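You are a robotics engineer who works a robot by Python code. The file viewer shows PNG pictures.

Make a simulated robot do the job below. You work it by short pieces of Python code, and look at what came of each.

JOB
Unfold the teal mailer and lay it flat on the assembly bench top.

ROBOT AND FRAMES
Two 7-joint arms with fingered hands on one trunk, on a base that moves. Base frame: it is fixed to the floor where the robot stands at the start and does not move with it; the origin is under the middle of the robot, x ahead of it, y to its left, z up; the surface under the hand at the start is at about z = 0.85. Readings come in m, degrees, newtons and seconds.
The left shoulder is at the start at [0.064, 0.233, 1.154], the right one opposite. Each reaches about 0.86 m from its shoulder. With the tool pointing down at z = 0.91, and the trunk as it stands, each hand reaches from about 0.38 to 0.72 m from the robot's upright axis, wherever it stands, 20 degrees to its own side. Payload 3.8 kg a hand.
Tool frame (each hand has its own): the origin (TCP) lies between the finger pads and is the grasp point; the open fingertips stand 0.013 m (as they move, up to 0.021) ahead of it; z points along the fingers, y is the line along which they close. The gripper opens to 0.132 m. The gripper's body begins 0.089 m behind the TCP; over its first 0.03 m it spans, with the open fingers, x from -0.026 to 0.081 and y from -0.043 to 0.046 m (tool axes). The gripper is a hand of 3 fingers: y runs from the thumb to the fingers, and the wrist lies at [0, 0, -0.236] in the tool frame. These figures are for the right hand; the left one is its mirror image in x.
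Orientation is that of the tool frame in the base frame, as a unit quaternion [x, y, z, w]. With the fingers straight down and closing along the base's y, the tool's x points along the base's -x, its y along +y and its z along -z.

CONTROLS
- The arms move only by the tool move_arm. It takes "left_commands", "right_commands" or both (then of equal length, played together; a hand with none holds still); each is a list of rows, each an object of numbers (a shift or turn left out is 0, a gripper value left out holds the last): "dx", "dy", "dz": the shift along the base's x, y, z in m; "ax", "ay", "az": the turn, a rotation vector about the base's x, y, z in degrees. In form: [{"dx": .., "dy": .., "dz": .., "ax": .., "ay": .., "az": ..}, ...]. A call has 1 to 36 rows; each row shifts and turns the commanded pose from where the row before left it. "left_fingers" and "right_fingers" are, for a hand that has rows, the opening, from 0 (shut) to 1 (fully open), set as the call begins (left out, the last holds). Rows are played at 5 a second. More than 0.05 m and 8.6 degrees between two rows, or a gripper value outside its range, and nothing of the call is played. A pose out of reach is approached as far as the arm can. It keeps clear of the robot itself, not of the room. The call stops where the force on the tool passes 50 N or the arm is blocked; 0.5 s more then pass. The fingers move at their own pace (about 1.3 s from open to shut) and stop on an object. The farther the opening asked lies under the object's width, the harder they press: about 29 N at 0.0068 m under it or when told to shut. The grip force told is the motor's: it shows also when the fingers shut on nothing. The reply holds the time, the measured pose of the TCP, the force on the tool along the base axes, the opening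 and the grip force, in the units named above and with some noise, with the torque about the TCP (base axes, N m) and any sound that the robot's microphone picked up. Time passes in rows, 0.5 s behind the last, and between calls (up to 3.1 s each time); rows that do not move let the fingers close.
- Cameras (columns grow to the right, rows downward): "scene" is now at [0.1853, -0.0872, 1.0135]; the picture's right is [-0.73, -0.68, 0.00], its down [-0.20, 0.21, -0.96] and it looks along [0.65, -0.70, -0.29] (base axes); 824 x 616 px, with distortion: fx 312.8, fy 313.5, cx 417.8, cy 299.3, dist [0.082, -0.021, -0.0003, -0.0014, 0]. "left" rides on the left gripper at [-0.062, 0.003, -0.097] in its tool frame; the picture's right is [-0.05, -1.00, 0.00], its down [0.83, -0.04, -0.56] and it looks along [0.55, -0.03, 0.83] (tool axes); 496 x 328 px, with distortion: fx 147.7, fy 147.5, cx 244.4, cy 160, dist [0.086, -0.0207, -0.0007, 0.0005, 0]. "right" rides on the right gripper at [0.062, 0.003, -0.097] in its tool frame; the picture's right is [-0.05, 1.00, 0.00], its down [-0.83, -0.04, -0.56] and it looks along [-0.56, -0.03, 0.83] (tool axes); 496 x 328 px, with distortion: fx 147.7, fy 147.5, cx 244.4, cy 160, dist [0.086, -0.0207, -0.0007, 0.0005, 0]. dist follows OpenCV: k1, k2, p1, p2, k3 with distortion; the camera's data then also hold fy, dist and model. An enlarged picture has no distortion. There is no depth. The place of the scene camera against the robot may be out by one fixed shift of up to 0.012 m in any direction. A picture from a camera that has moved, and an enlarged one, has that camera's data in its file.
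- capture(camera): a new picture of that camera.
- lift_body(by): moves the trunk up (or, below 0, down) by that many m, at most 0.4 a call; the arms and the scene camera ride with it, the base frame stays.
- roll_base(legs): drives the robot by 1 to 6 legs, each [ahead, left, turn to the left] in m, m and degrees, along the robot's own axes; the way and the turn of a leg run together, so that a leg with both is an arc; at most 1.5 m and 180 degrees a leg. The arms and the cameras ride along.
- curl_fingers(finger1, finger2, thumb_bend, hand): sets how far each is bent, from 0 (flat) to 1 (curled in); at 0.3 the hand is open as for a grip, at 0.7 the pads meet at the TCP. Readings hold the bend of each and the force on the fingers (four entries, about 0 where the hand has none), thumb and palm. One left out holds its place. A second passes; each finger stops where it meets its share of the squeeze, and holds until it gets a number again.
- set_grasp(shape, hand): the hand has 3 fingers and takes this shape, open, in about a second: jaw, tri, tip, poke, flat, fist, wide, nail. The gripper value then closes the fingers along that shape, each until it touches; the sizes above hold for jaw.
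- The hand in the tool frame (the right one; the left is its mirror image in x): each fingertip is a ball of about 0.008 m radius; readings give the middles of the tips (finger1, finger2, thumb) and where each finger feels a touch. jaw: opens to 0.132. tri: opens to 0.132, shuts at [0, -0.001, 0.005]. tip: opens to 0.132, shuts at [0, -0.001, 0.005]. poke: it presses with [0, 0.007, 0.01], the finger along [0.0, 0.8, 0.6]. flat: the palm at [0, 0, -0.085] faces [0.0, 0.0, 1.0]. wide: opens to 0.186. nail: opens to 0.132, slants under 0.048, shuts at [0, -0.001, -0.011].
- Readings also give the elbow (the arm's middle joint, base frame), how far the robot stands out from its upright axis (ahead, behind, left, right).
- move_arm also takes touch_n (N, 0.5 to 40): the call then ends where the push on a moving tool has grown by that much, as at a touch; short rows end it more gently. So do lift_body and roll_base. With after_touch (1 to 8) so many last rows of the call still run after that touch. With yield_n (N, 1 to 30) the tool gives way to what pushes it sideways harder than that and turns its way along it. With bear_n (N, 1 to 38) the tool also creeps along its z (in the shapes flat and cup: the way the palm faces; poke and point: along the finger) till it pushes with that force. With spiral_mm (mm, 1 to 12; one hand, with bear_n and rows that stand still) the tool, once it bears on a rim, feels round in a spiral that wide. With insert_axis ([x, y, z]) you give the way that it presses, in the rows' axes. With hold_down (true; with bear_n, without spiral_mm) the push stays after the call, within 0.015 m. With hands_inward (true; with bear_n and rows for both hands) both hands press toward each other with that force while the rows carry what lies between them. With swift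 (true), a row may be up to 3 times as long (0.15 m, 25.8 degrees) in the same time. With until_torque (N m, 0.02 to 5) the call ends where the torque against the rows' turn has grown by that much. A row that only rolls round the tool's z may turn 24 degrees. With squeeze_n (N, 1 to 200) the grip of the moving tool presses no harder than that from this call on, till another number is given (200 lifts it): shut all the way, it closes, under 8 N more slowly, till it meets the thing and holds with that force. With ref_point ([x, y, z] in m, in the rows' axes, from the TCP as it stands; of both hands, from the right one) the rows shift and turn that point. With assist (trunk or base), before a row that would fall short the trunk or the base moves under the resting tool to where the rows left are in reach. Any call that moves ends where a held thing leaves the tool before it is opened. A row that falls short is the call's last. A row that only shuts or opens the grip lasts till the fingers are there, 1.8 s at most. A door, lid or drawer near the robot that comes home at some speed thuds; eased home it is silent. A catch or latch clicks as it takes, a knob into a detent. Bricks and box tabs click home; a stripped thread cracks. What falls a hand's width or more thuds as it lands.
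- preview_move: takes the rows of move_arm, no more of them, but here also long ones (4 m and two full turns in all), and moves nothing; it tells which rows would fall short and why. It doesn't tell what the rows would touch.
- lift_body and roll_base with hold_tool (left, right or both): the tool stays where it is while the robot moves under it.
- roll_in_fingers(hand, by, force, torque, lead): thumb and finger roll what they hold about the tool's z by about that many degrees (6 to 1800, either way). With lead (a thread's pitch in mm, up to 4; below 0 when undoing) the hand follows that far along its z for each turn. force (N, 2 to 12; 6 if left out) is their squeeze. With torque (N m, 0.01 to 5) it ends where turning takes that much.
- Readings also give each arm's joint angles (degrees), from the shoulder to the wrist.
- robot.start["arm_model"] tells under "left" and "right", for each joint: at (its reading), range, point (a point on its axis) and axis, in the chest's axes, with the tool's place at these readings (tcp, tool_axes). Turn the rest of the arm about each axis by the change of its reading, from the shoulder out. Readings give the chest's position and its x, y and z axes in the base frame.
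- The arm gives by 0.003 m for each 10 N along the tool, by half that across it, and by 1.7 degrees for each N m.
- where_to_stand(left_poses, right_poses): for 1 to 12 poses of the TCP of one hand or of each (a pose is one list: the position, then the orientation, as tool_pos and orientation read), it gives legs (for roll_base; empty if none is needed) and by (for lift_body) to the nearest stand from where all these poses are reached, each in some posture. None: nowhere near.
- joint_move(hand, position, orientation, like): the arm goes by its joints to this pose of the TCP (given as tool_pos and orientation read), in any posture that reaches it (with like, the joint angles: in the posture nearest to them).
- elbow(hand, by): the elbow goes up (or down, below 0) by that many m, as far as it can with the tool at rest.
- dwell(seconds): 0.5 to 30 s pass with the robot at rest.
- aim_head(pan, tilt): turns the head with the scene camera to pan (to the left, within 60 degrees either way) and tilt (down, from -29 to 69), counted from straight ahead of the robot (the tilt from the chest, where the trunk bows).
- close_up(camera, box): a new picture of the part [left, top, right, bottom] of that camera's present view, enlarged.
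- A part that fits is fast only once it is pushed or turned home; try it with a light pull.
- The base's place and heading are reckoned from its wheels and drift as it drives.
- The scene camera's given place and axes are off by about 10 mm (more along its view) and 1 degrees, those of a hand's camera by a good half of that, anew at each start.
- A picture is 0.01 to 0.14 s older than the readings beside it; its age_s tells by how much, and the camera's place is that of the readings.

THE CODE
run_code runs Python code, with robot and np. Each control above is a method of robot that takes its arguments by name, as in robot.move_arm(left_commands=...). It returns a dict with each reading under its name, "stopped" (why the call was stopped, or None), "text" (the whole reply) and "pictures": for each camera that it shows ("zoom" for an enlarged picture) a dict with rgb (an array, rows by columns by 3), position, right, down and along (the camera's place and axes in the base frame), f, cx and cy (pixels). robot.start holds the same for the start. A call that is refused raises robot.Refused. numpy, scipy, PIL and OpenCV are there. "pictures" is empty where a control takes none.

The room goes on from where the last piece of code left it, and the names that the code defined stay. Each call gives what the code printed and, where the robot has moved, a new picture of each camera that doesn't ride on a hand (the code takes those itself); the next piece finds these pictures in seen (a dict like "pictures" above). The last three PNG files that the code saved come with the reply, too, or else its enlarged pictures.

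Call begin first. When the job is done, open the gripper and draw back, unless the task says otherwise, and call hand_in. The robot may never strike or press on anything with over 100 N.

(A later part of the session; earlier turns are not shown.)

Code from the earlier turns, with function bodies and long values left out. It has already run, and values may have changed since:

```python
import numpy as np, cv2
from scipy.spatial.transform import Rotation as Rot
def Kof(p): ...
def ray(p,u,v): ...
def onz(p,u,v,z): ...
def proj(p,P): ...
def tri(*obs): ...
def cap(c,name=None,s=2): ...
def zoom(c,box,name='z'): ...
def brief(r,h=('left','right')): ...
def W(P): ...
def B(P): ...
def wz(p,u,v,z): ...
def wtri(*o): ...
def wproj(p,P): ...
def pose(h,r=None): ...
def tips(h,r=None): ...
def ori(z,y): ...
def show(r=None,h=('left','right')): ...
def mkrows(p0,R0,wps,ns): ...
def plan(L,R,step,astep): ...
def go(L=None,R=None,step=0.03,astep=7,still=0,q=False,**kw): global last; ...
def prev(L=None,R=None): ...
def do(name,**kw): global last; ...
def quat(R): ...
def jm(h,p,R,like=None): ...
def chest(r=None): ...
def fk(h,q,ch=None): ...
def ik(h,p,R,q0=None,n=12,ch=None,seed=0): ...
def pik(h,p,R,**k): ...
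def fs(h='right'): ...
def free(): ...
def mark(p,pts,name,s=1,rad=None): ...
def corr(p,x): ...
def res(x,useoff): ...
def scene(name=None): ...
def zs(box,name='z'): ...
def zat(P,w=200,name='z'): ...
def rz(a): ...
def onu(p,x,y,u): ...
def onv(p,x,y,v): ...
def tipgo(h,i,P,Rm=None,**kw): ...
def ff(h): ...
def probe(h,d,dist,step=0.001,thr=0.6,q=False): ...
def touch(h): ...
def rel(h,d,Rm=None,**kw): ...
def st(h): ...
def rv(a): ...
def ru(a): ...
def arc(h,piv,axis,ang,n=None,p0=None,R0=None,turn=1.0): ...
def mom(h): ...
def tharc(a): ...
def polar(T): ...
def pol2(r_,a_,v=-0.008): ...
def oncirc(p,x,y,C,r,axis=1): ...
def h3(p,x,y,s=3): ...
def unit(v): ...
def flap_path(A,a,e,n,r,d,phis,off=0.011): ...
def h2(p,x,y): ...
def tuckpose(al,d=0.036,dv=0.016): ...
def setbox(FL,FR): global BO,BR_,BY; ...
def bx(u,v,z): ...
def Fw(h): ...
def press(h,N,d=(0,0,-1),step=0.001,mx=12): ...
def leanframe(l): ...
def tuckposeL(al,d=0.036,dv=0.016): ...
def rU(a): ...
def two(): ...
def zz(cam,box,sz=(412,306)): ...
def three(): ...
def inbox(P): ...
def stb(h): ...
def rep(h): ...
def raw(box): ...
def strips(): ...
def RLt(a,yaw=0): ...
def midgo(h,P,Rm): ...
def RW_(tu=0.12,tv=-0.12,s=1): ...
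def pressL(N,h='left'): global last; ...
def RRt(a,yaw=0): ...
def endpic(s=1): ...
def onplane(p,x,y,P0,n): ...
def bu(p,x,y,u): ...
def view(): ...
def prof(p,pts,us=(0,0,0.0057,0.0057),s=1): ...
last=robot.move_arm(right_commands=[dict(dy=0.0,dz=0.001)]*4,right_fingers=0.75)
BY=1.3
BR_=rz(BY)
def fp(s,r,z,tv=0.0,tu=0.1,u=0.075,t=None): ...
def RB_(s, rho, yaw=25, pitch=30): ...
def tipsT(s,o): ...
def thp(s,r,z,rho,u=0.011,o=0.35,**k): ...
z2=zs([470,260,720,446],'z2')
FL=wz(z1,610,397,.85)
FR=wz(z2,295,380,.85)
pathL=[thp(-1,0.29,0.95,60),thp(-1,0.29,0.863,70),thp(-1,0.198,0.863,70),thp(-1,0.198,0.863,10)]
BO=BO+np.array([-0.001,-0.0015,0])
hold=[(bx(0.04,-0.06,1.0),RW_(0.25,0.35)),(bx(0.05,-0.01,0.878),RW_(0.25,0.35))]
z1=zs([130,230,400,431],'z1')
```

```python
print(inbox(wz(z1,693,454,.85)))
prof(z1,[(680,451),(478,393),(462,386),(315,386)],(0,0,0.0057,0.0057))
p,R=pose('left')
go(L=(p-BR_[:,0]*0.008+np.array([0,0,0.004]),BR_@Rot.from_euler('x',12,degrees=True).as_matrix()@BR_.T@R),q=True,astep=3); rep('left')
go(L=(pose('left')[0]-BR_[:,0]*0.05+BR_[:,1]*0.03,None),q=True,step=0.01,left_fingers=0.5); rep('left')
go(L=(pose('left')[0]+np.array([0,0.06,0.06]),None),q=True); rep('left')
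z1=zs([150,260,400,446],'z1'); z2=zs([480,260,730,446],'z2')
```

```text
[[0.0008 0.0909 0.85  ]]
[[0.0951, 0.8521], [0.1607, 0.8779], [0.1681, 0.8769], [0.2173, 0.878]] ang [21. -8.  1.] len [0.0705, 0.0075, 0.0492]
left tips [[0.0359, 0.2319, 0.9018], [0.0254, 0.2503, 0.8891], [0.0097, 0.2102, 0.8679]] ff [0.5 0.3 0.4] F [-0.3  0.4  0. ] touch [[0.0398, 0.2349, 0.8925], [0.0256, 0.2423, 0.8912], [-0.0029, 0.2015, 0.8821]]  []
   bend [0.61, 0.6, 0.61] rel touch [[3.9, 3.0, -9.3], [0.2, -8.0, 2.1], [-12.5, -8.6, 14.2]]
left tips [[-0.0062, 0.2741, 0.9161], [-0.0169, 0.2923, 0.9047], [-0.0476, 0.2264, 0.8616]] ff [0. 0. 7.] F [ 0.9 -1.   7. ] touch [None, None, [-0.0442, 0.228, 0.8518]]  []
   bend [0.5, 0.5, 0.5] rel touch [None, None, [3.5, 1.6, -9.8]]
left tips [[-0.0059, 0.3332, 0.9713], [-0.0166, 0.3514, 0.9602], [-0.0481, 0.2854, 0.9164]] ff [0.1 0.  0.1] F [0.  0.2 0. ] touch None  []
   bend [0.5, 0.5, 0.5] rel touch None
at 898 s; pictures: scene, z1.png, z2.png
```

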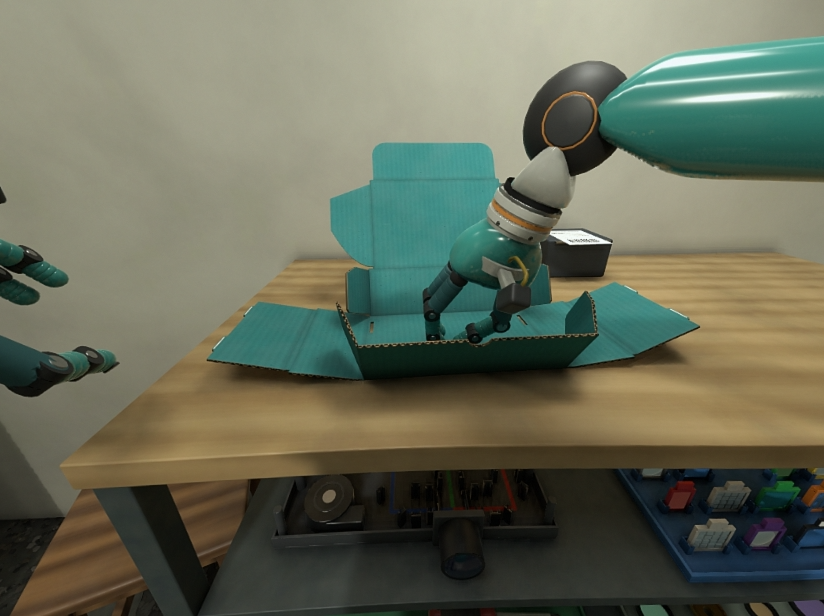

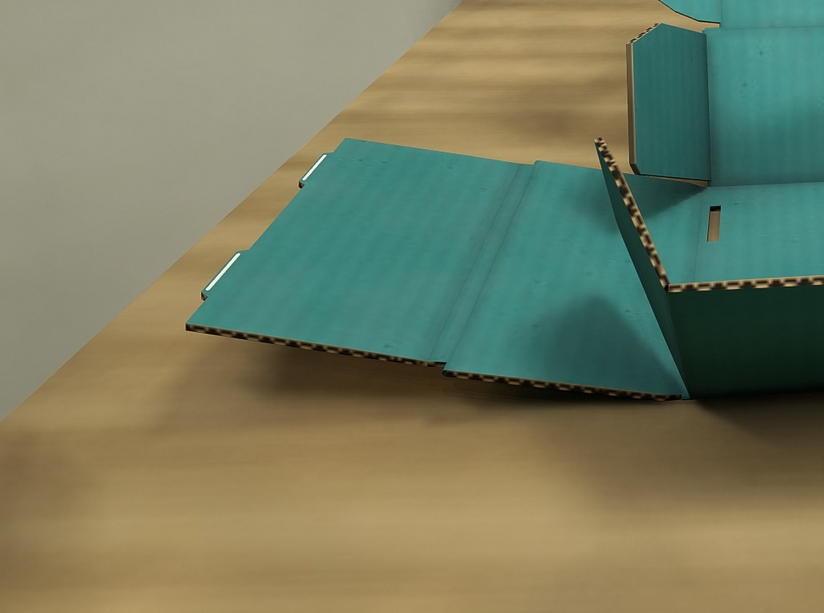

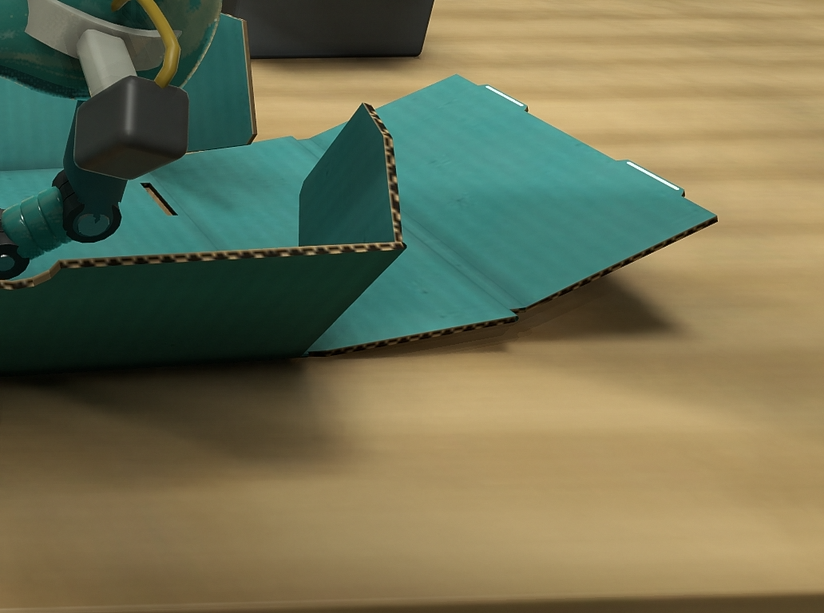

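```python
setbox(wz(z1,690,400,.85),wz(z2,306,357,.85))
prof(z1,[(676,398),(443,373),(431,364),(187,328)],(0,0,0.0057,0.0057))
prof(z2,[(318,355),(518,318),(527,310),(717,219)],(0,0,0.0057,0.0057),s=-1)
last=robot.move_arm(right_commands=[dict(dz=0.01)]*2)
go(R=[(bx(0.04,-0.06,1.0),RW_(0.25,0.35)),thp(1,0.29,0.97,50,o=0.3)],right_fingers=0.3,q=True)
holdL=[(bx(0.04,0.08,1.0),RW_(0.25,0.35,-1)),(bx(0.05,0.01,0.878),RW_(0.25,0.35,-1))]
go(L=[(pose('left')[0]+np.array([0,0,0.05]),None),holdL[0]],left_fingers=0.06,q=True)
go(L=holdL[1:],q=True,touch_n=3)
if not last['stopped']: rel('left',[0,0,-0.015],touch_n=3,q=True)
pressL(12,'left'); stb('left')
go(R=thp(1,0.29,0.865,65,o=0.3,u=0.010),q=True,touch_n=3,still=1); stb('right')
z2=zs([480,230,780,454],'z2')
```

```text
box [ 0.4729 -0.0524  0.85  ] 5.3 0.2266
[[0.1177, 0.8512], [0.1876, 0.8664], [0.1928, 0.8659], [0.2607, 0.8843]] ang [12. -5. 15.] len [0.0715, 0.0052, 0.0703]
[[-0.1175, 0.8505], [-0.1874, 0.8607], [-0.1955, 0.8596], [-0.2549, 0.8925]] ang [ 8. -8. 29.] len [0.0706, 0.0082, 0.0679]
press [0.2 1.3 9.2] [0.  0.  9.8]
left tips [[0.0395, -0.0017, 0.8687], [0.0627, 0.0001, 0.8736], [0.0525, 0.0226, 0.8645]] ff [0.  0.  9.8] F [0.2 1.3 9.2] touch [None, None, [0.0511, 0.0203, 0.8526]]  []
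right tips [[0.0409, -0.3026, 0.9128], [0.0302, -0.3226, 0.9075], [0.01, -0.2912, 0.8656]] ff [0.1 0.1 0.1] F [ 0.5 -0.   0. ] touch None  []
at 924 s; pictures: scene, z2.png
```

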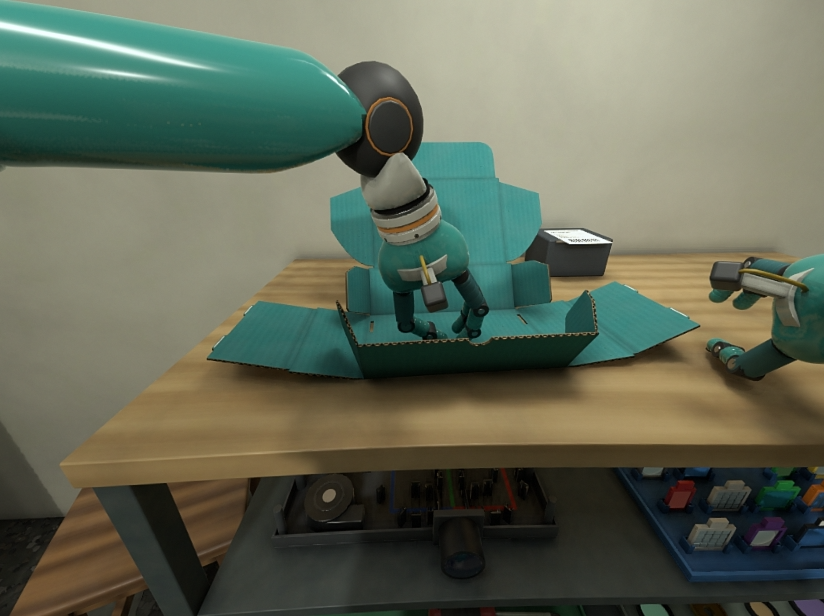

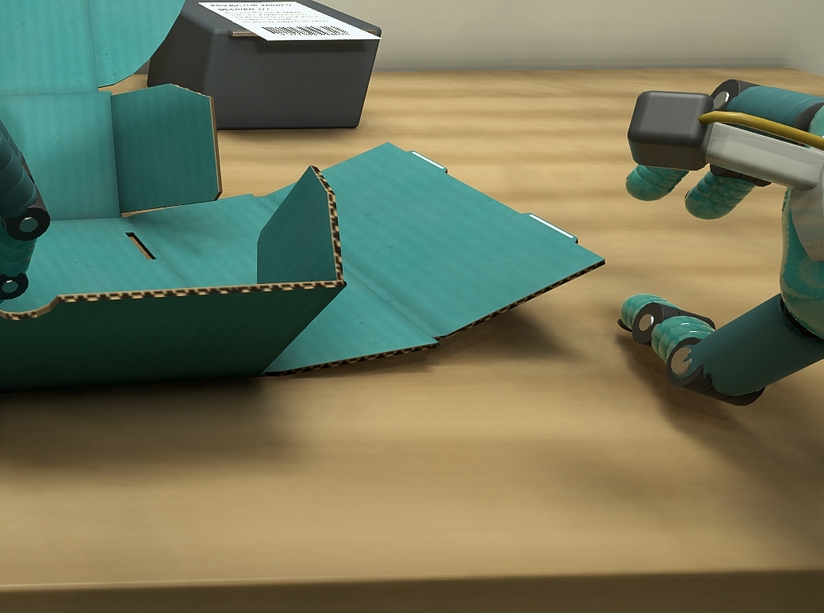

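```python
go(R=thp(1,0.225,0.867,67,o=0.3,u=0.010),q=True,step=0.007,touch_n=3); rep('right')
go(R=thp(1,0.201,0.866,54,o=0.3,u=0.010),q=True,step=0.005,astep=3,touch_n=4); rep('right')
go(R=thp(1,0.199,0.865,32,o=0.3,u=0.011),q=True,astep=3,still=1); rep('right')
z2=zs([480,230,780,454],'z2'); pr=cap('right','r0',2)
```

```text
right tips [[0.0404, -0.2356, 0.9142], [0.0295, -0.2556, 0.9096], [0.0095, -0.2256, 0.8666]] ff [0.1 0.  0.1] F [ 0.2 -0.7  0.4] touch None  []
   bend [0.58, 0.58, 0.58] rel touch None
right tips [[0.0416, -0.2229, 0.9107], [0.0299, -0.2423, 0.9035], [0.0108, -0.203, 0.8664]] ff [0.  0.5 1.2] F [ 0.9 -1.  -0.1] touch [None, [0.0356, -0.2472, 0.8968], [0.0066, -0.1976, 0.8747]]  []
   bend [0.58, 0.58, 0.58] rel touch [None, [5.7, -4.9, -6.7], [-4.1, 5.4, 8.3]]
right tips [[0.0406, -0.2354, 0.8981], [0.0304, -0.2498, 0.8832], [0.0106, -0.1977, 0.8631]] ff [0.1 0.9 2.2] F [-0.7 -0.4 -1. ] touch [None, [0.0354, -0.2526, 0.8754], [0.0083, -0.1968, 0.8739]]  []
   bend [0.58, 0.58, 0.58] rel touch [None, [5.0, -2.9, -7.8], [-2.3, 0.9, 10.8]]
at 931 s; pictures: scene, z2.png, r0.png
```

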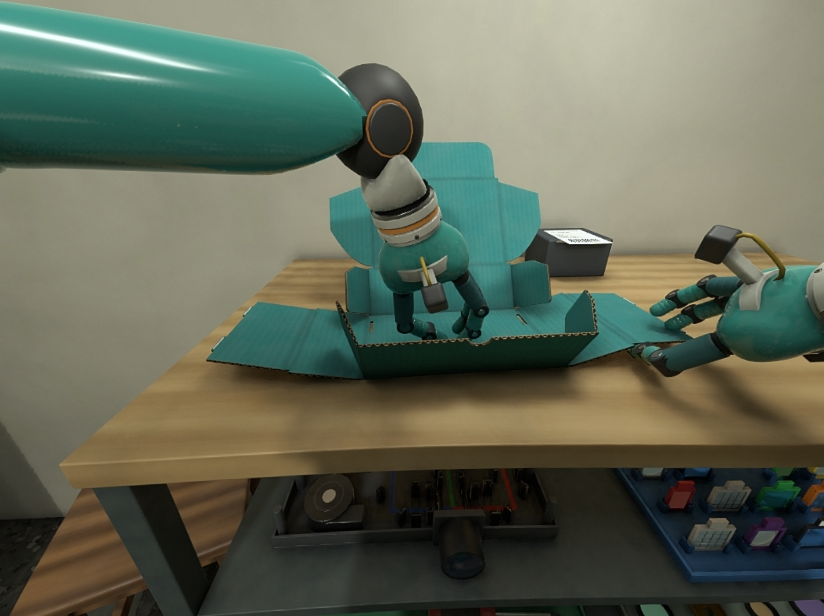

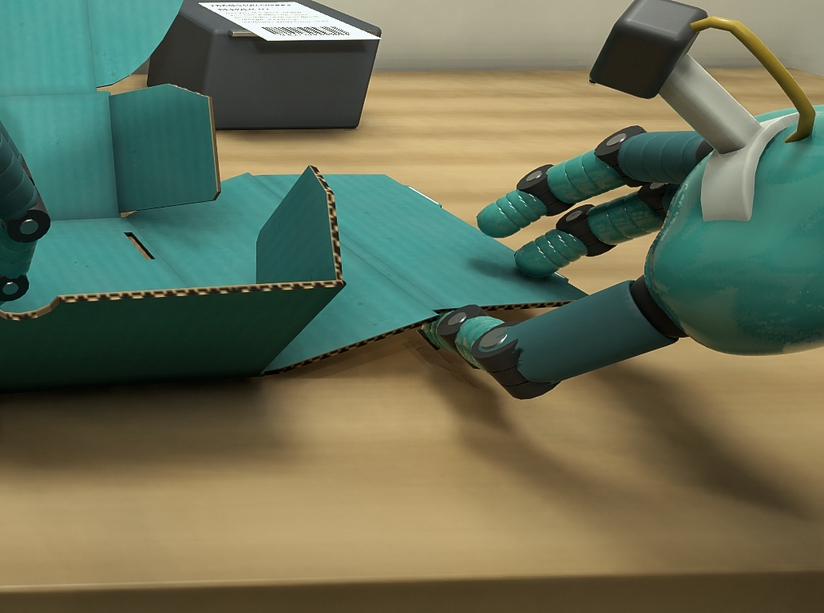

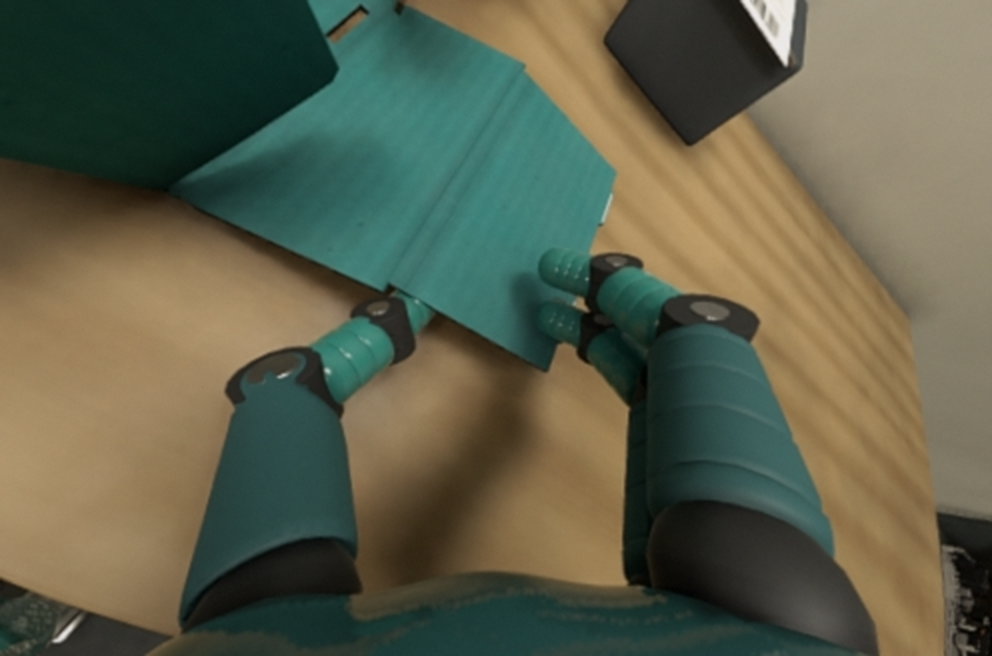

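```python
prof(z2,[(274,372),(438,318),(450,311),(585,299)],(0,0,0.0057,0.0057),s=-1)
go(R=thp(1,0.2,0.8665,29,o=0.3,u=0.011),q=True,astep=3,still=2); rep('right')
z3=zs([480,230,780,454],'z3')
go(R=thp(1,0.2,0.866,48,o=0.3,u=0.010),q=True,astep=4)
go(R=[thp(1,0.205,0.866,52,o=0.3,u=-0.035),thp(1,0.27,0.93,45,o=0.3,u=-0.05)],q=True,step=0.012,still=1); rep('right')
z2=zs([480,260,730,446],'z2')
```

```text
[[-0.1174, 0.8526], [-0.1827, 0.8744], [-0.1925, 0.8735], [-0.2524, 0.8756]] ang [18. -5.  2.] len [0.0688, 0.0098, 0.0599]
right tips [[0.0432, -0.2382, 0.8976], [0.0321, -0.253, 0.8824], [0.012, -0.2002, 0.8664]] ff [0.  0.9 2.5] F [-0.   1.4 -1.4] touch [None, [0.0377, -0.2535, 0.8744], [0.01, -0.1991, 0.8751]]  []
   bend [0.58, 0.58, 0.58] rel touch [None, [5.7, -0.4, -8.0], [-2.0, 1.2, 8.7]]
right tips [[-0.0198, -0.2984, 0.9702], [-0.0311, -0.3167, 0.9596], [-0.0504, -0.2706, 0.9299]] ff [0.1 0.1 0.1] F [0.  0.9 0.5] touch None  []
   bend [0.58, 0.58, 0.57] rel touch None
at 937 s; pictures: scene, z3.png, z2.png
```

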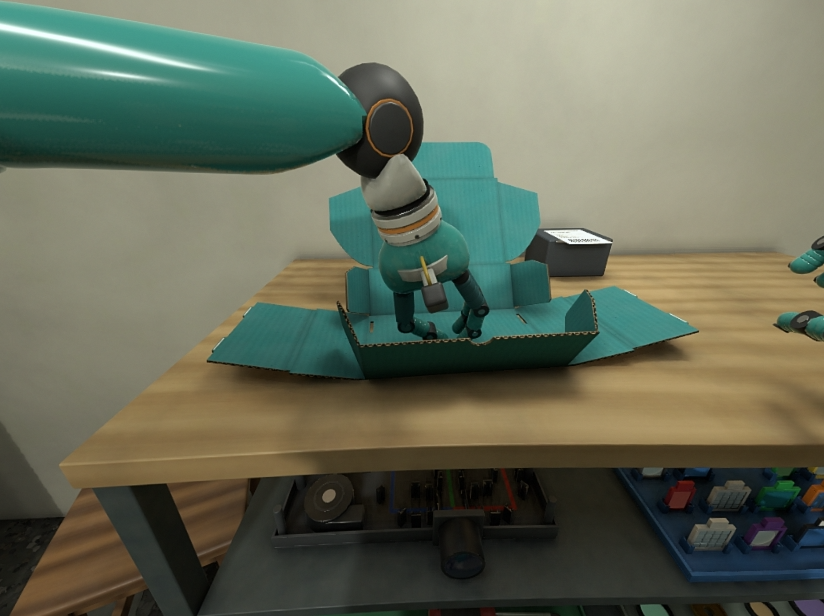

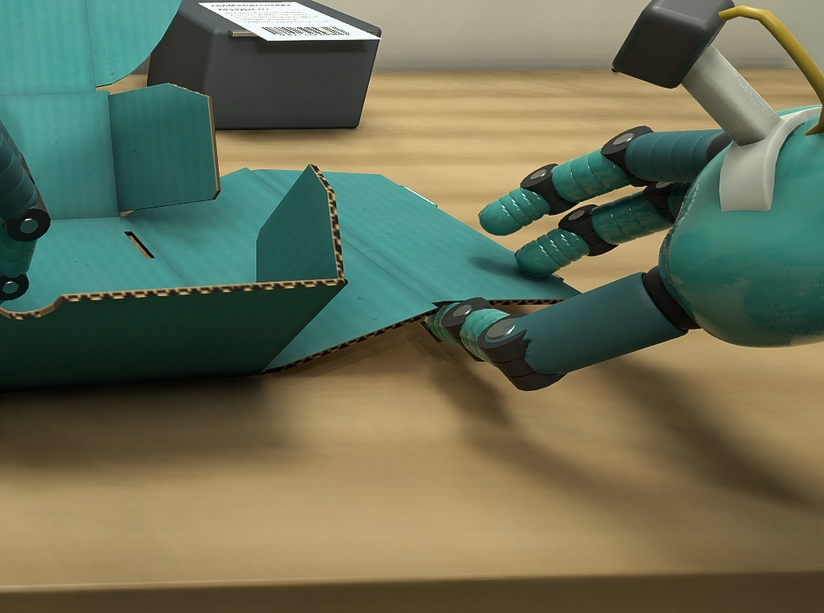

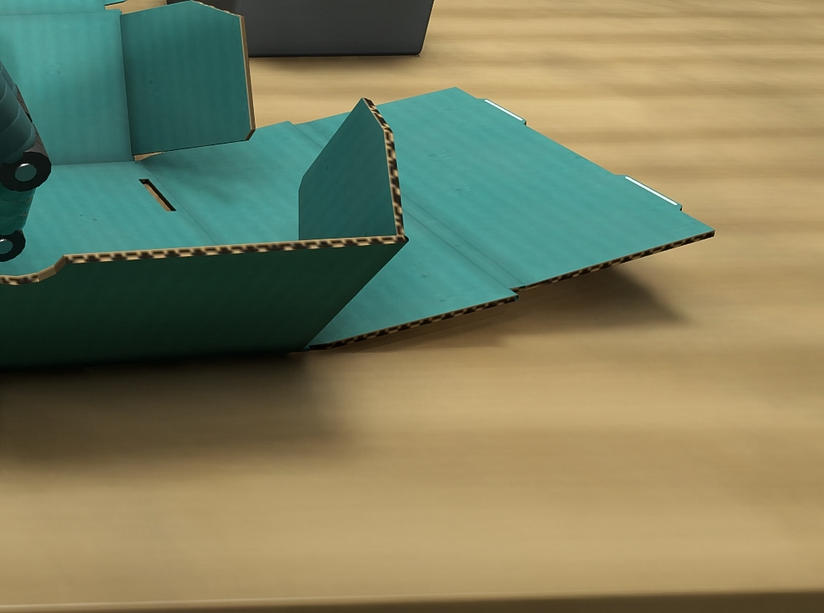

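```python
last=robot.move_arm(left_commands=[dict(dz=0.01)]*2)
go(L=[(bx(0.06,0.03,0.98),RW_(0.2,0.3,-1)),(bx(0.075,0.17,0.98),RW_(0.2,0.2,-1)),(bx(0.075,0.165,0.895),RW_(0.2,0.2,-1))],q=True)
rel('left',[0,0,-0.035],touch_n=3,q=True); pressL(11,'left'); stb('left')
K=dict(o=0.3,yaw=33)
go(R=[thp(1,0.245,0.90,55,u=-0.04,**K),thp(1,0.245,0.866,55,u=-0.02,**K)],q=True,touch_n=3)
for r_,rho in ((0.245,58),(0.15,55),(0.15,25)):
    p,Rm=thp(1,r_,0.865,rho,u=0.006,**K); print(inbox(p+tipsT(1,.3)@Rm.T).tolist(),'palm',inbox(p-0.11*Rm[:,2]),'cam',inbox(p+Rm@np.array([0.07,0,-0.097])))
stb('right'); z2=zs([480,230,780,454],'z2')
```

```text
press [-1.2  0.1 10.2] [ 0.1  0.  10.1]
left tips [[0.0645, 0.149, 0.8659], [0.0879, 0.1507, 0.8699], [0.077, 0.1741, 0.8645]] ff [ 0.1  0.  10.1] F [-1.2  0.1 10.2] touch [None, None, [0.0734, 0.1726, 0.8535]]  []
[[0.0426, -0.2598, 0.9073], [0.0325, -0.2809, 0.9019], [0.006, -0.245, 0.865]] palm [[-0.0611 -0.238   0.9613]] cam [[-0.0223 -0.1787  0.9686]]
[[0.0426, -0.167, 0.9065], [0.0325, -0.1878, 0.8999], [0.006, -0.15, 0.865]] palm [[-0.0611 -0.148   0.9615]] cam [[-0.0223 -0.0892  0.9719]]
[[0.0426, -0.1855, 0.8924], [0.0325, -0.2002, 0.8764], [0.006, -0.15, 0.865]] palm [[-0.0611 -0.1965  0.9496]] cam [[-0.0223 -0.1508  0.988 ]]
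right tips [[0.0164, -0.2626, 0.9065], [0.006, -0.2834, 0.9007], [-0.0207, -0.2452, 0.8659]] ff [0.1 0.  0.1] F [ 0.   0.  -0.6] touch None  []
at 952 s; pictures: scene, z2.png
```

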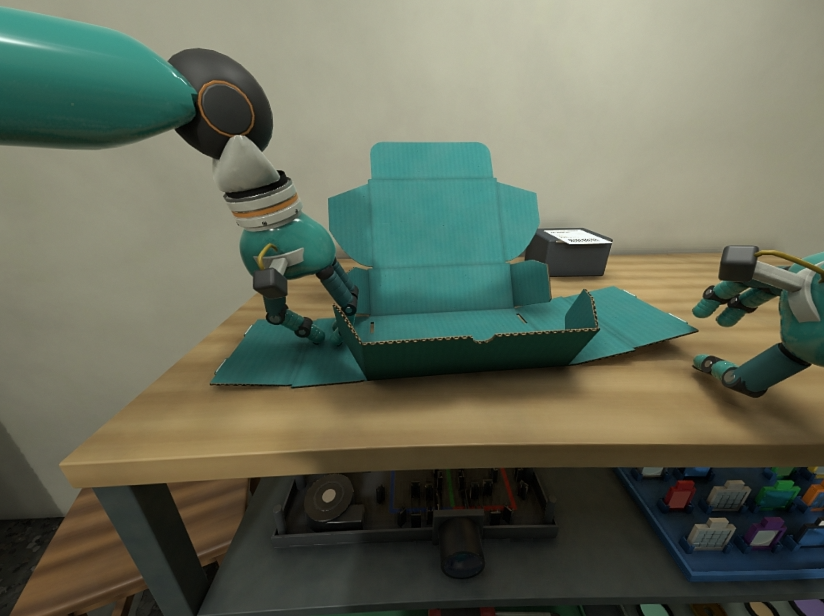

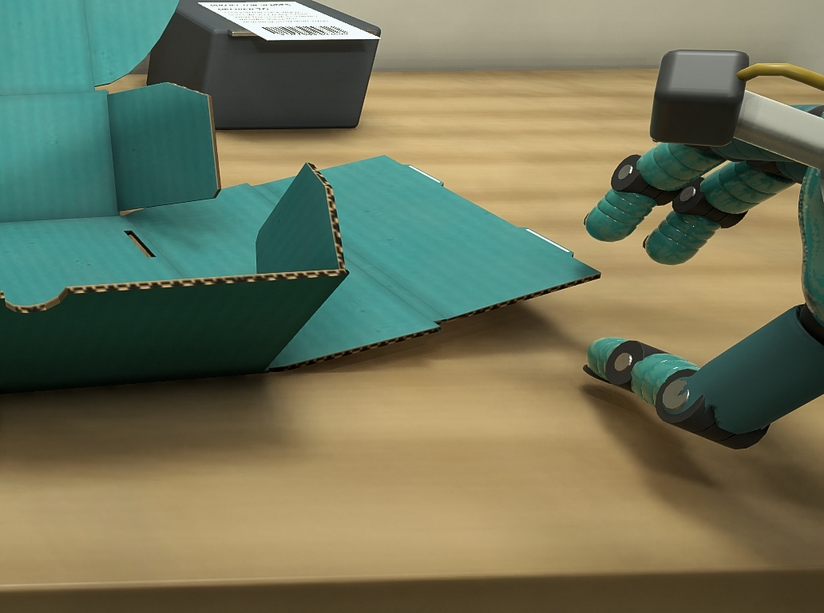

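```python
go(R=[thp(1,0.243,0.864,58,u=0.009,**K),thp(1,0.2,0.865,57,u=0.007,**K)],q=True,step=0.007,touch_n=3); rep('right')
go(R=[thp(1,0.17,0.865,48,u=0.005,**K)],q=True,step=0.005,astep=3,touch_n=5); rep('right')
go(R=[thp(1,0.152,0.865,38,u=0.005,**K)],q=True,step=0.004,astep=3,touch_n=5); rep('right')
z3=zs([480,230,780,454],'z3')
go(R=[thp(1,0.152,0.865,26,u=0.005,**K)],q=True,astep=3,still=2); rep('right'); stb('left')
z2=zs([480,230,780,454],'z2')
```

```text
right tips [[0.0449, -0.2166, 0.9083], [0.0346, -0.2376, 0.9031], [0.0091, -0.2006, 0.8659]] ff [0.  0.  0.4] F [-0.2  0.7  0.3] touch [None, None, [0.01, -0.1966, 0.874]]  []
   bend [0.58, 0.58, 0.58] rel touch [None, None, [0.9, 4.1, 8.1]]
right tips [[0.0436, -0.1912, 0.9016], [0.0342, -0.2118, 0.8935], [0.0058, -0.1686, 0.8631]] ff [0.  0.6 1.3] F [-0.  -2.  -0.2] touch [None, [0.0388, -0.2154, 0.8861], [0.0067, -0.1655, 0.8719]]  []
   bend [0.58, 0.57, 0.58] rel touch [None, [4.6, -3.6, -7.4], [1.0, 3.0, 8.8]]
right tips [[0.0416, -0.1799, 0.899], [0.0308, -0.1973, 0.8869], [0.0055, -0.1505, 0.8645]] ff [0.  0.5 0.9] F [-1.  -0.4 -1. ] touch [None, [0.0357, -0.1991, 0.8787], [0.0058, -0.1494, 0.8729]]  []
   bend [0.58, 0.58, 0.59] rel touch [None, [4.9, -1.8, -8.2], [0.3, 1.1, 8.4]]
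right tips [[0.0422, -0.1873, 0.8929], [0.0315, -0.2011, 0.8781], [0.0052, -0.151, 0.8664]] ff [0.  1.3 1.9] F [-0.4  1.3 -0.6] touch [None, [0.0371, -0.2032, 0.8687], [0.008, -0.1519, 0.8724]]  []
   bend [0.58, 0.58, 0.57] rel touch [None, [5.6, -2.0, -9.4], [2.8, -0.9, 6.0]]
left tips [[0.0647, 0.1491, 0.8666], [0.0881, 0.1508, 0.8707], [0.0773, 0.1725, 0.8663]] ff [ 0.   0.1 10. ] F [-1.   0.9 10. ] touch [None, None, [0.0741, 0.1723, 0.8533]]  []
at 960 s; pictures: scene, z3.png, z2.png
```

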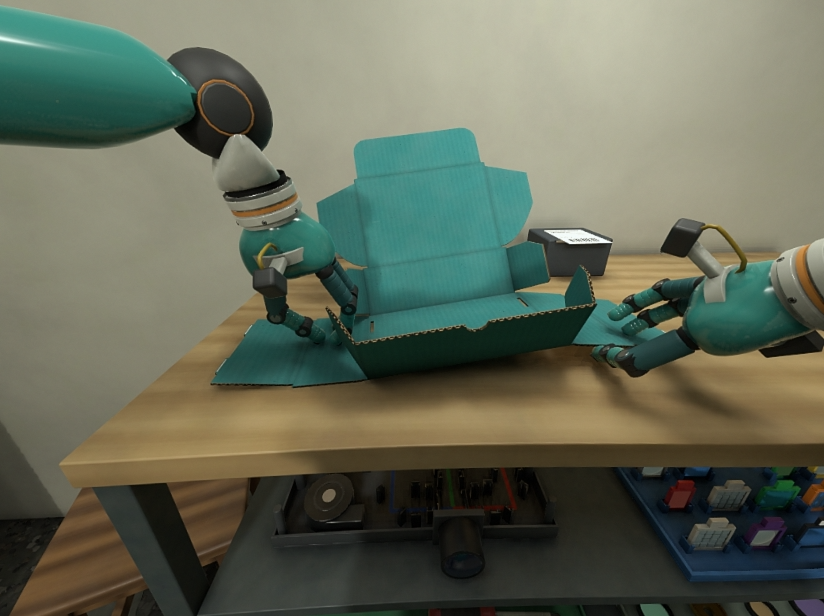

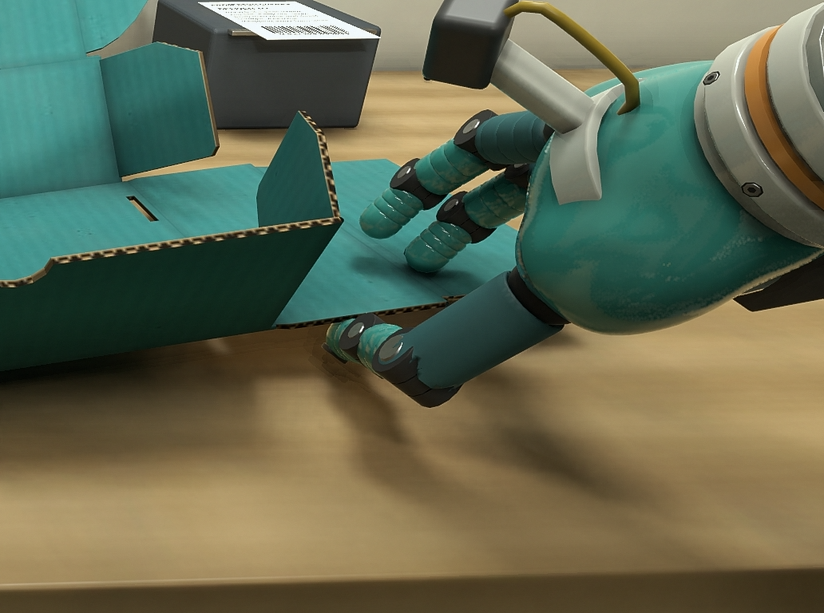

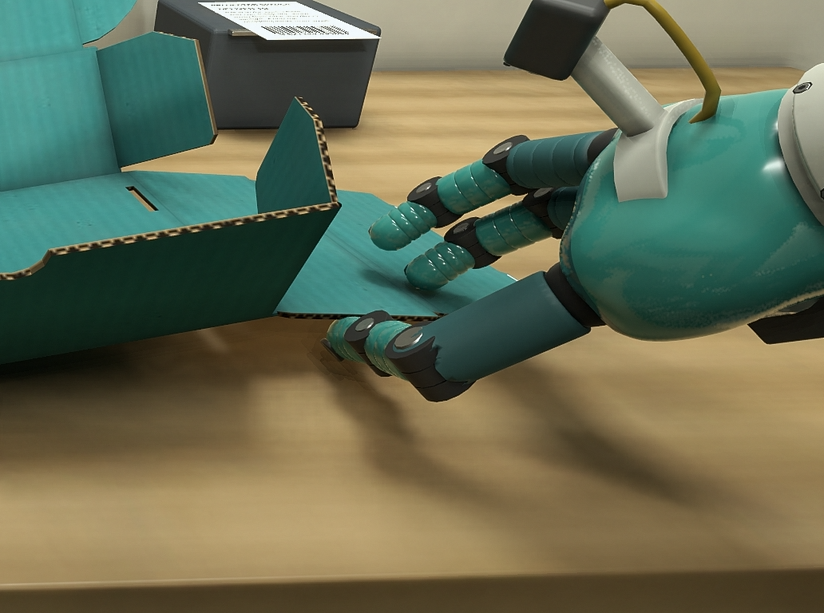

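```python
go(R=[thp(1,0.155,0.865,40,u=0.005,**K),thp(1,0.2,0.864,48,u=0.006,**K),thp(1,0.25,0.864,52,u=0.009,**K),thp(1,0.29,0.864,52,u=0.006,**K)],q=True,step=0.008,astep=4); rep('right')
go(R=thp(1,0.31,0.94,45,u=-0.02,**K),q=True)
last=robot.move_arm(left_commands=[dict(dz=0.01)]*2)
go(L=(bx(0.06,0.2,1.0),RW_(0.2,0.2,-1)),q=True)
z1=zs([150,260,400,446],'z1'); z2=zs([480,260,730,446],'z2')
```

```text
right tips [[0.044, -0.3086, 0.9034], [0.0335, -0.3283, 0.897], [0.007, -0.2886, 0.8637]] ff [0.1 0.  0. ] F [-0.4  0.9 -0.9] touch None  []
   bend [0.58, 0.58, 0.58] rel touch None
at 969 s; pictures: scene, z1.png, z2.png
```

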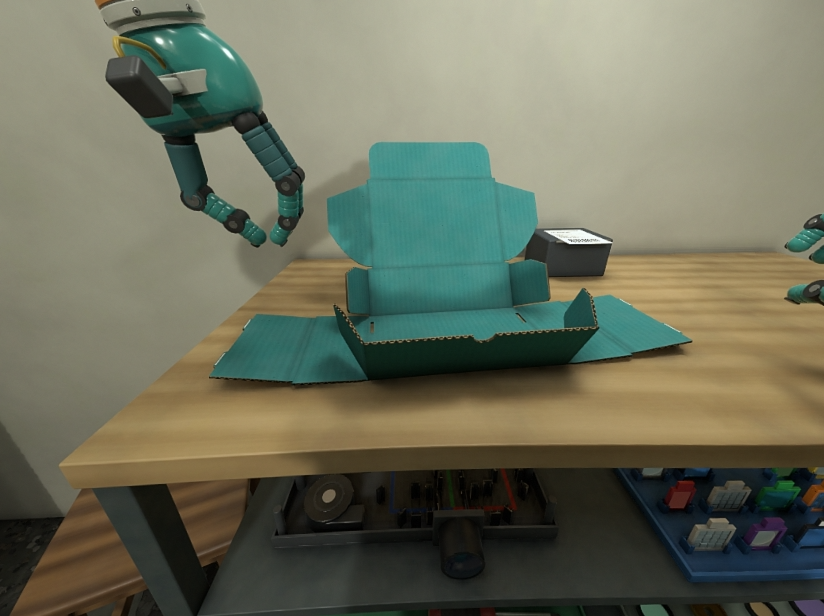

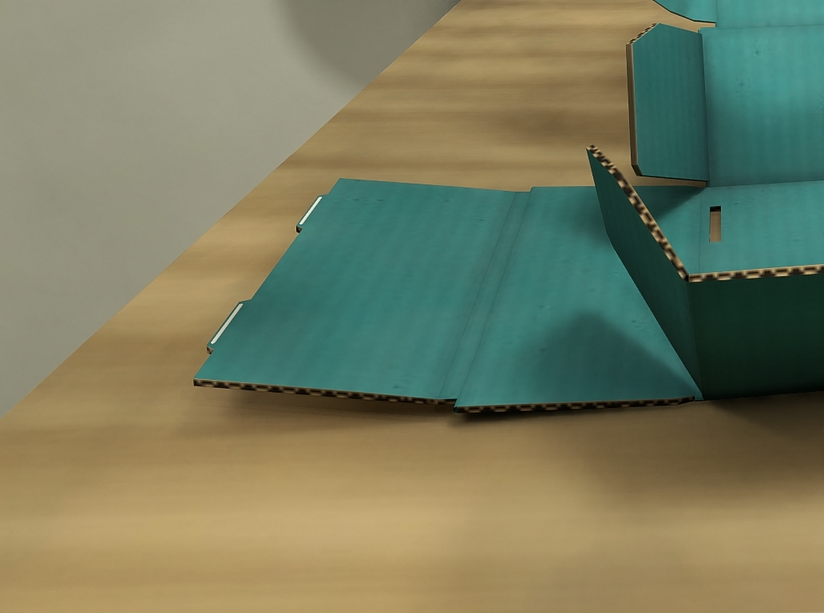

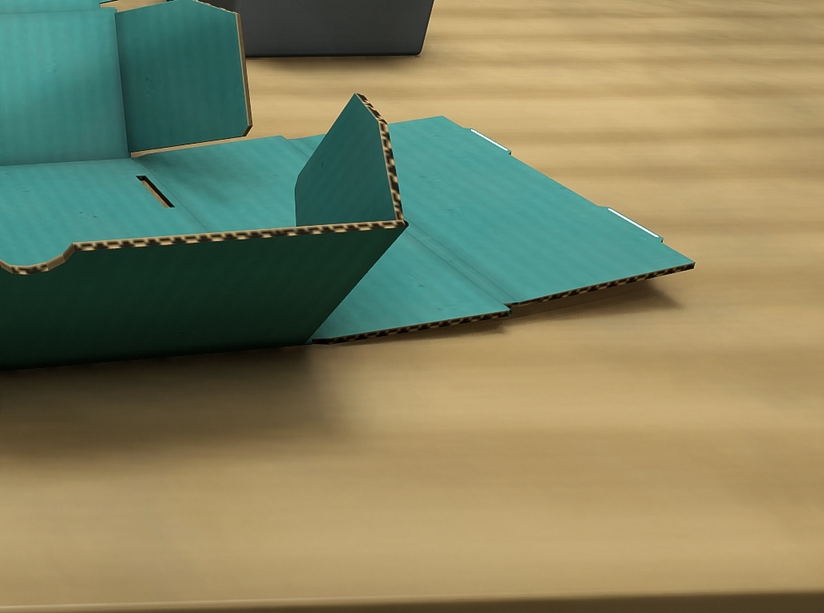

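```python
setbox(wz(z1,700,401,.85),wz(z2,310,345,.85))
prof(z1,[(684,401),(454,410),(443,402),(195,383)],(0,0,0.0057,0.0057))
prof(z2,[(322,341),(510,315),(516,306),(694,266)],(0,0,0.0057,0.0057),s=-1)
def bv(p,x,y,v): return inbox(onplane(p,x,y,bx(0,v,0.85),BR_[:,1]))[0]
print('front wall top L,R',bv(z1,688,278,0.1115),bv(z2,404,222,-0.1115))
print('back wall top L,R',bv(z1,703,28,0.1115),bv(z2,118,8,-0.1115), 'base',inbox(wz(z1,708,186,.853)),inbox(wz(z2,131,159,.853)))
S=scene()
print('lid/tuck crease',bv(S,369,179,0.107),bv(S,493,178,-0.107),'tuck tip',bv(S,430,142,0))
```

```text
box [ 0.4752 -0.056   0.85  ] 7.0 0.2276
[[0.1188, 0.8505], [0.1888, 0.8545], [0.1936, 0.8535], [0.263, 0.8681]] ang [  3. -12.  12.] len [0.0701, 0.0049, 0.0709]
[[-0.1179, 0.8513], [-0.1877, 0.8557], [-0.1948, 0.855], [-0.2618, 0.8662]] ang [ 4. -6.  9.] len [0.0699, 0.0071, 0.0679]
front wall top L,R [-0.0405  0.1115  0.9216] [-0.0301 -0.1115  0.9156]
back wall top L,R [0.2044 0.1115 0.906 ] [ 0.1822 -0.1115  0.9133] base [[0.1439 0.1121 0.853 ]] [[ 0.1418 -0.1088  0.853 ]]
lid/tuck crease [0.6962 0.107  1.0042] [ 0.2816 -0.107   1.0307] tuck tip [0.2966 0.     1.0847]
at 969 s; pictures: none, as the robot has not moved
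```

```python
def wall(al):
    a=np.radians(al); return BR_@np.array([-np.cos(a),0,np.sin(a)]),BR_@np.array([np.sin(a),0,np.cos(a)])
w,n=wall(62)
B0=bx(0.0015,-0.045,0.8515); Rp=ori(-w,n)
path=[(B0+w*0.16+np.array([0,-0.06,0.02]),Rp),(B0+w*0.11,Rp),(B0+w*0.058,Rp)]
prev(None,path)
go(R=path[:2],right_fingers=0.3,q=True)
go(R=path[2:],q=True,touch_n=3,still=1); rep('right')
z2=zs([380,230,680,454],'z2')
```

```text
every row is in reach
right fingertips at the last pose, as now bent (base frame): [[0.3, -0.513, 0.911], [0.293, -0.536, 0.912], [0.248, -0.509, 0.886]]
right tips [[0.0015, -0.031, 0.9098], [0.0013, -0.0542, 0.911], [-0.0492, -0.0425, 0.8844]] ff [0. 0. 0.] F [-0.5  0.3 -0.2] touch None  []
   bend [0.58, 0.58, 0.58] rel touch None
at 975 s; pictures: scene, z2.png
```

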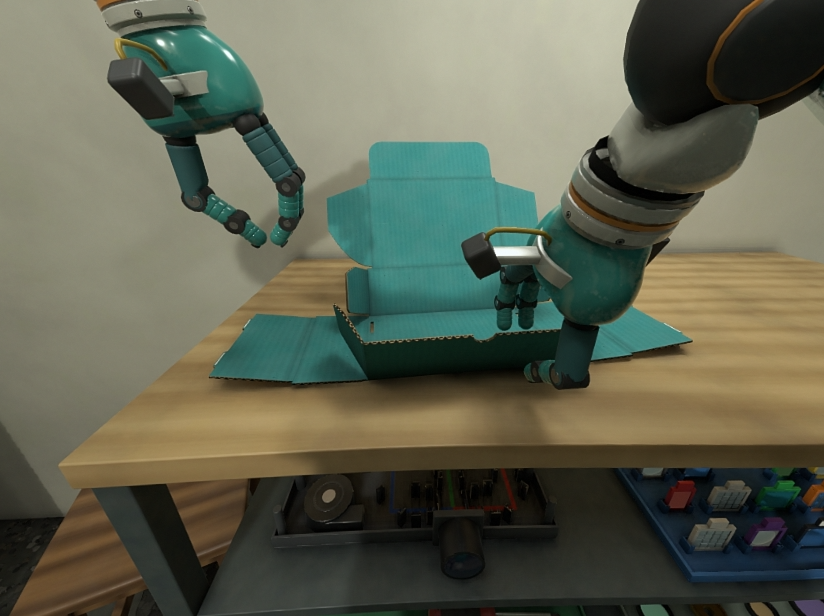

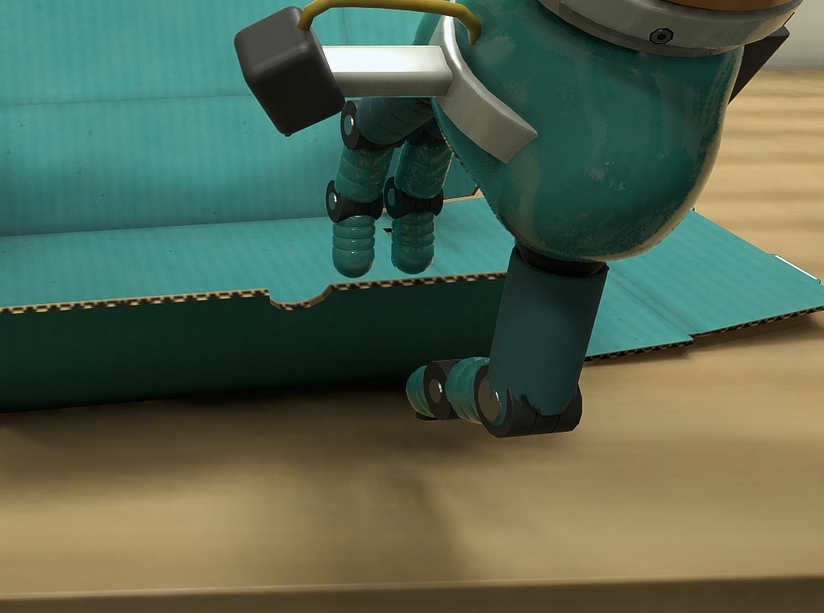

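```python
for k in range(2):
    last=robot.move_arm(right_commands=[dict(dx=0.)]*3,right_fingers=0.0,squeeze_n=15)
rep('right')
p,R=pose('right'); Q=rz(-BY); newO=np.array([0.452,-0.018,0.85])
go(R=(newO+Q@(p-BO),Q@R),step=0.005,astep=1.0,still=2,q=True)
BO=newO;BY=0;BR_=rz(0); rep('right')
last=robot.move_arm(right_commands=[dict(dx=0.)]*4,right_fingers=0.3)
w,n=wall(62)
go(R=(pose('right')[0]+w*0.06+np.array([0,-0.0,0]),None),q=True)
go(R=(pose('right')[0]+np.array([0,-0.17,0.03]),None),q=True)
z1=zs([130,260,380,446],'z1'); z2=zs([460,260,710,446],'z2')
```

```text
right tips [[-0.0175, -0.0308, 0.9006], [-0.0168, -0.0555, 0.9004], [-0.032, -0.0426, 0.8949]] ff [ 6.7  7.4 13.6] F [0.4 0.3 0.4] touch [[-0.0222, -0.031, 0.8986], [-0.0217, -0.0557, 0.8981], [-0.0257, -0.0431, 0.8989]]  []
   bend [0.7, 0.7, 0.71] rel touch [[-4.6, -0.3, -2.0], [-4.9, -0.2, -2.3], [6.3, -0.5, 4.0]]
right tips [[-0.0148, -0.0312, 0.902], [-0.0149, -0.0559, 0.901], [-0.0303, -0.0432, 0.8965]] ff [ 7.6  6.8 13.9] F [ 0.1 -0.4  0.5] touch [[-0.0204, -0.032, 0.899], [-0.0213, -0.054, 0.8983], [-0.0235, -0.0435, 0.9001]]  []
   bend [0.7, 0.71, 0.71] rel touch [[-5.6, -0.8, -3.0], [-6.4, 1.9, -2.7], [6.8, -0.3, 3.6]]
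at 985 s; pictures: scene, z1.png, z2.png
```

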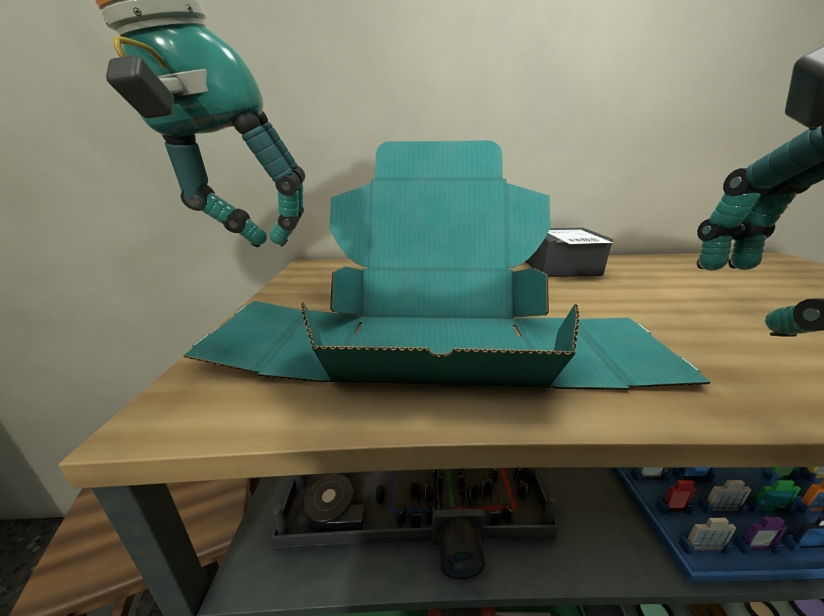

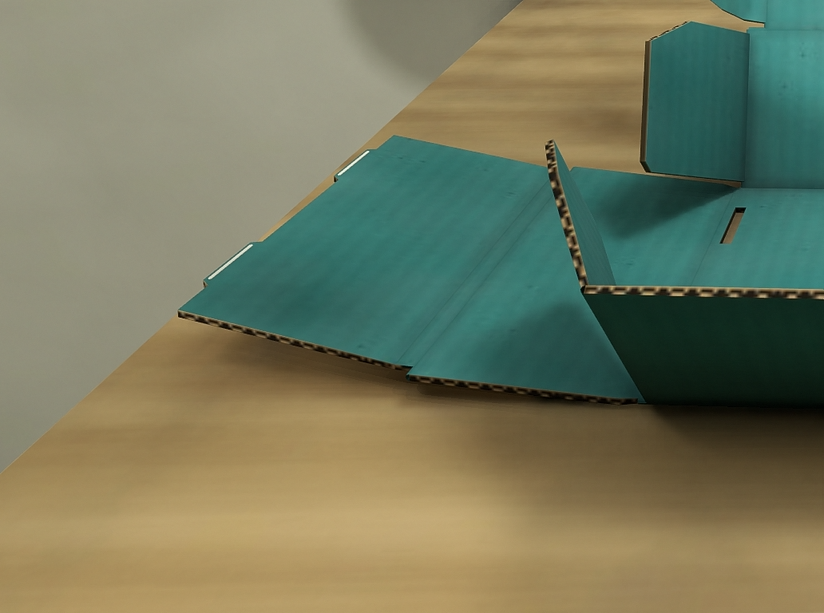

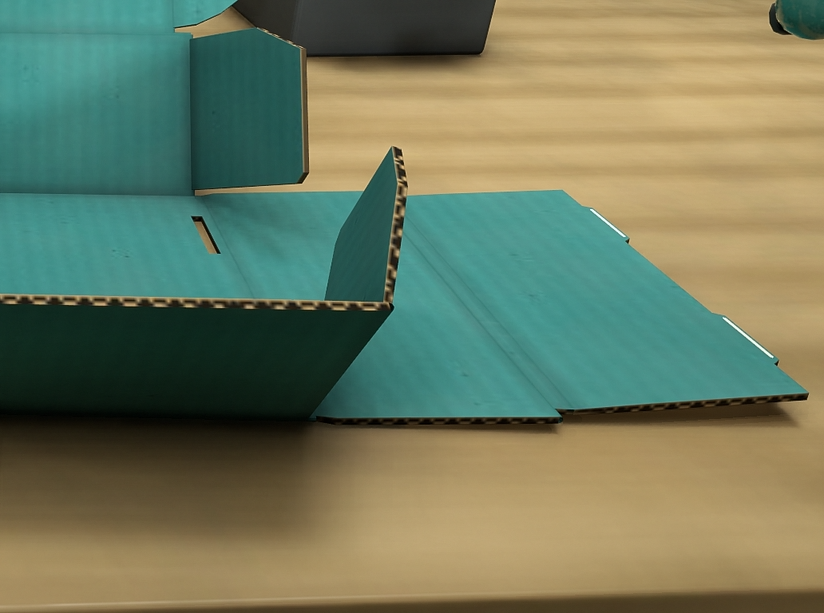

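```python
setbox(wz(z1,644,405,.85),wz(z2,314,421,.85))
prof(z1,[(626,402),(408,378),(398,367),(179,315)],(0,0,0.0057,0.0057))
prof(z2,[(328,421),(561,420),(570,411),(806,397)],(0,0,0.0057,0.0057),s=-1)
go(R=[(bx(0.075,-0.19,0.99),RW_(0.2,0.2)),(bx(0.075,-0.17,0.885),RW_(0.2,0.2))],right_fingers=0.06,q=True)
rel('right',[0,0,-0.025],touch_n=3,q=True); pressL(11,'right'); stb('right')
K1=dict(o=0.3,yaw=25)
go(L=[thp(-1,0.30,0.95,55,u=-0.01,**K1),thp(-1,0.29,0.866,66,u=0.010,**K1)],left_fingers=0.3,q=True,touch_n=3); stb('left')
z1=zs([80,230,380,454],'z1')
```

```text
box [ 0.4543 -0.0193  0.85  ] -2.5 0.2275
[[0.1194, 0.851], [0.1881, 0.8586], [0.1942, 0.8584], [0.2607, 0.8768]] ang [ 6. -2. 15.] len [0.0691, 0.0061, 0.069]
[[-0.118, 0.8501], [-0.1883, 0.8525], [-0.1944, 0.8514], [-0.2636, 0.8588]] ang [  2. -10.   6.] len [0.0703, 0.0062, 0.0696]
press [2.1 0.2 9.8] [0.  0.1 9.4]
right tips [[0.0625, -0.158, 0.865], [0.0867, -0.1583, 0.8694], [0.0754, -0.1832, 0.8629]] ff [0.  0.1 9.4] F [2.1 0.2 9.8] touch [None, None, [0.0729, -0.1818, 0.8523]]  []
left tips [[0.0386, 0.3012, 0.9152], [0.0277, 0.3216, 0.9102], [0.0083, 0.2901, 0.8669]] ff [0.  0.  0.1] F [ 0.1 -0.3 -0.4] touch None  []
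at 1005 s; pictures: scene, z1.png
```

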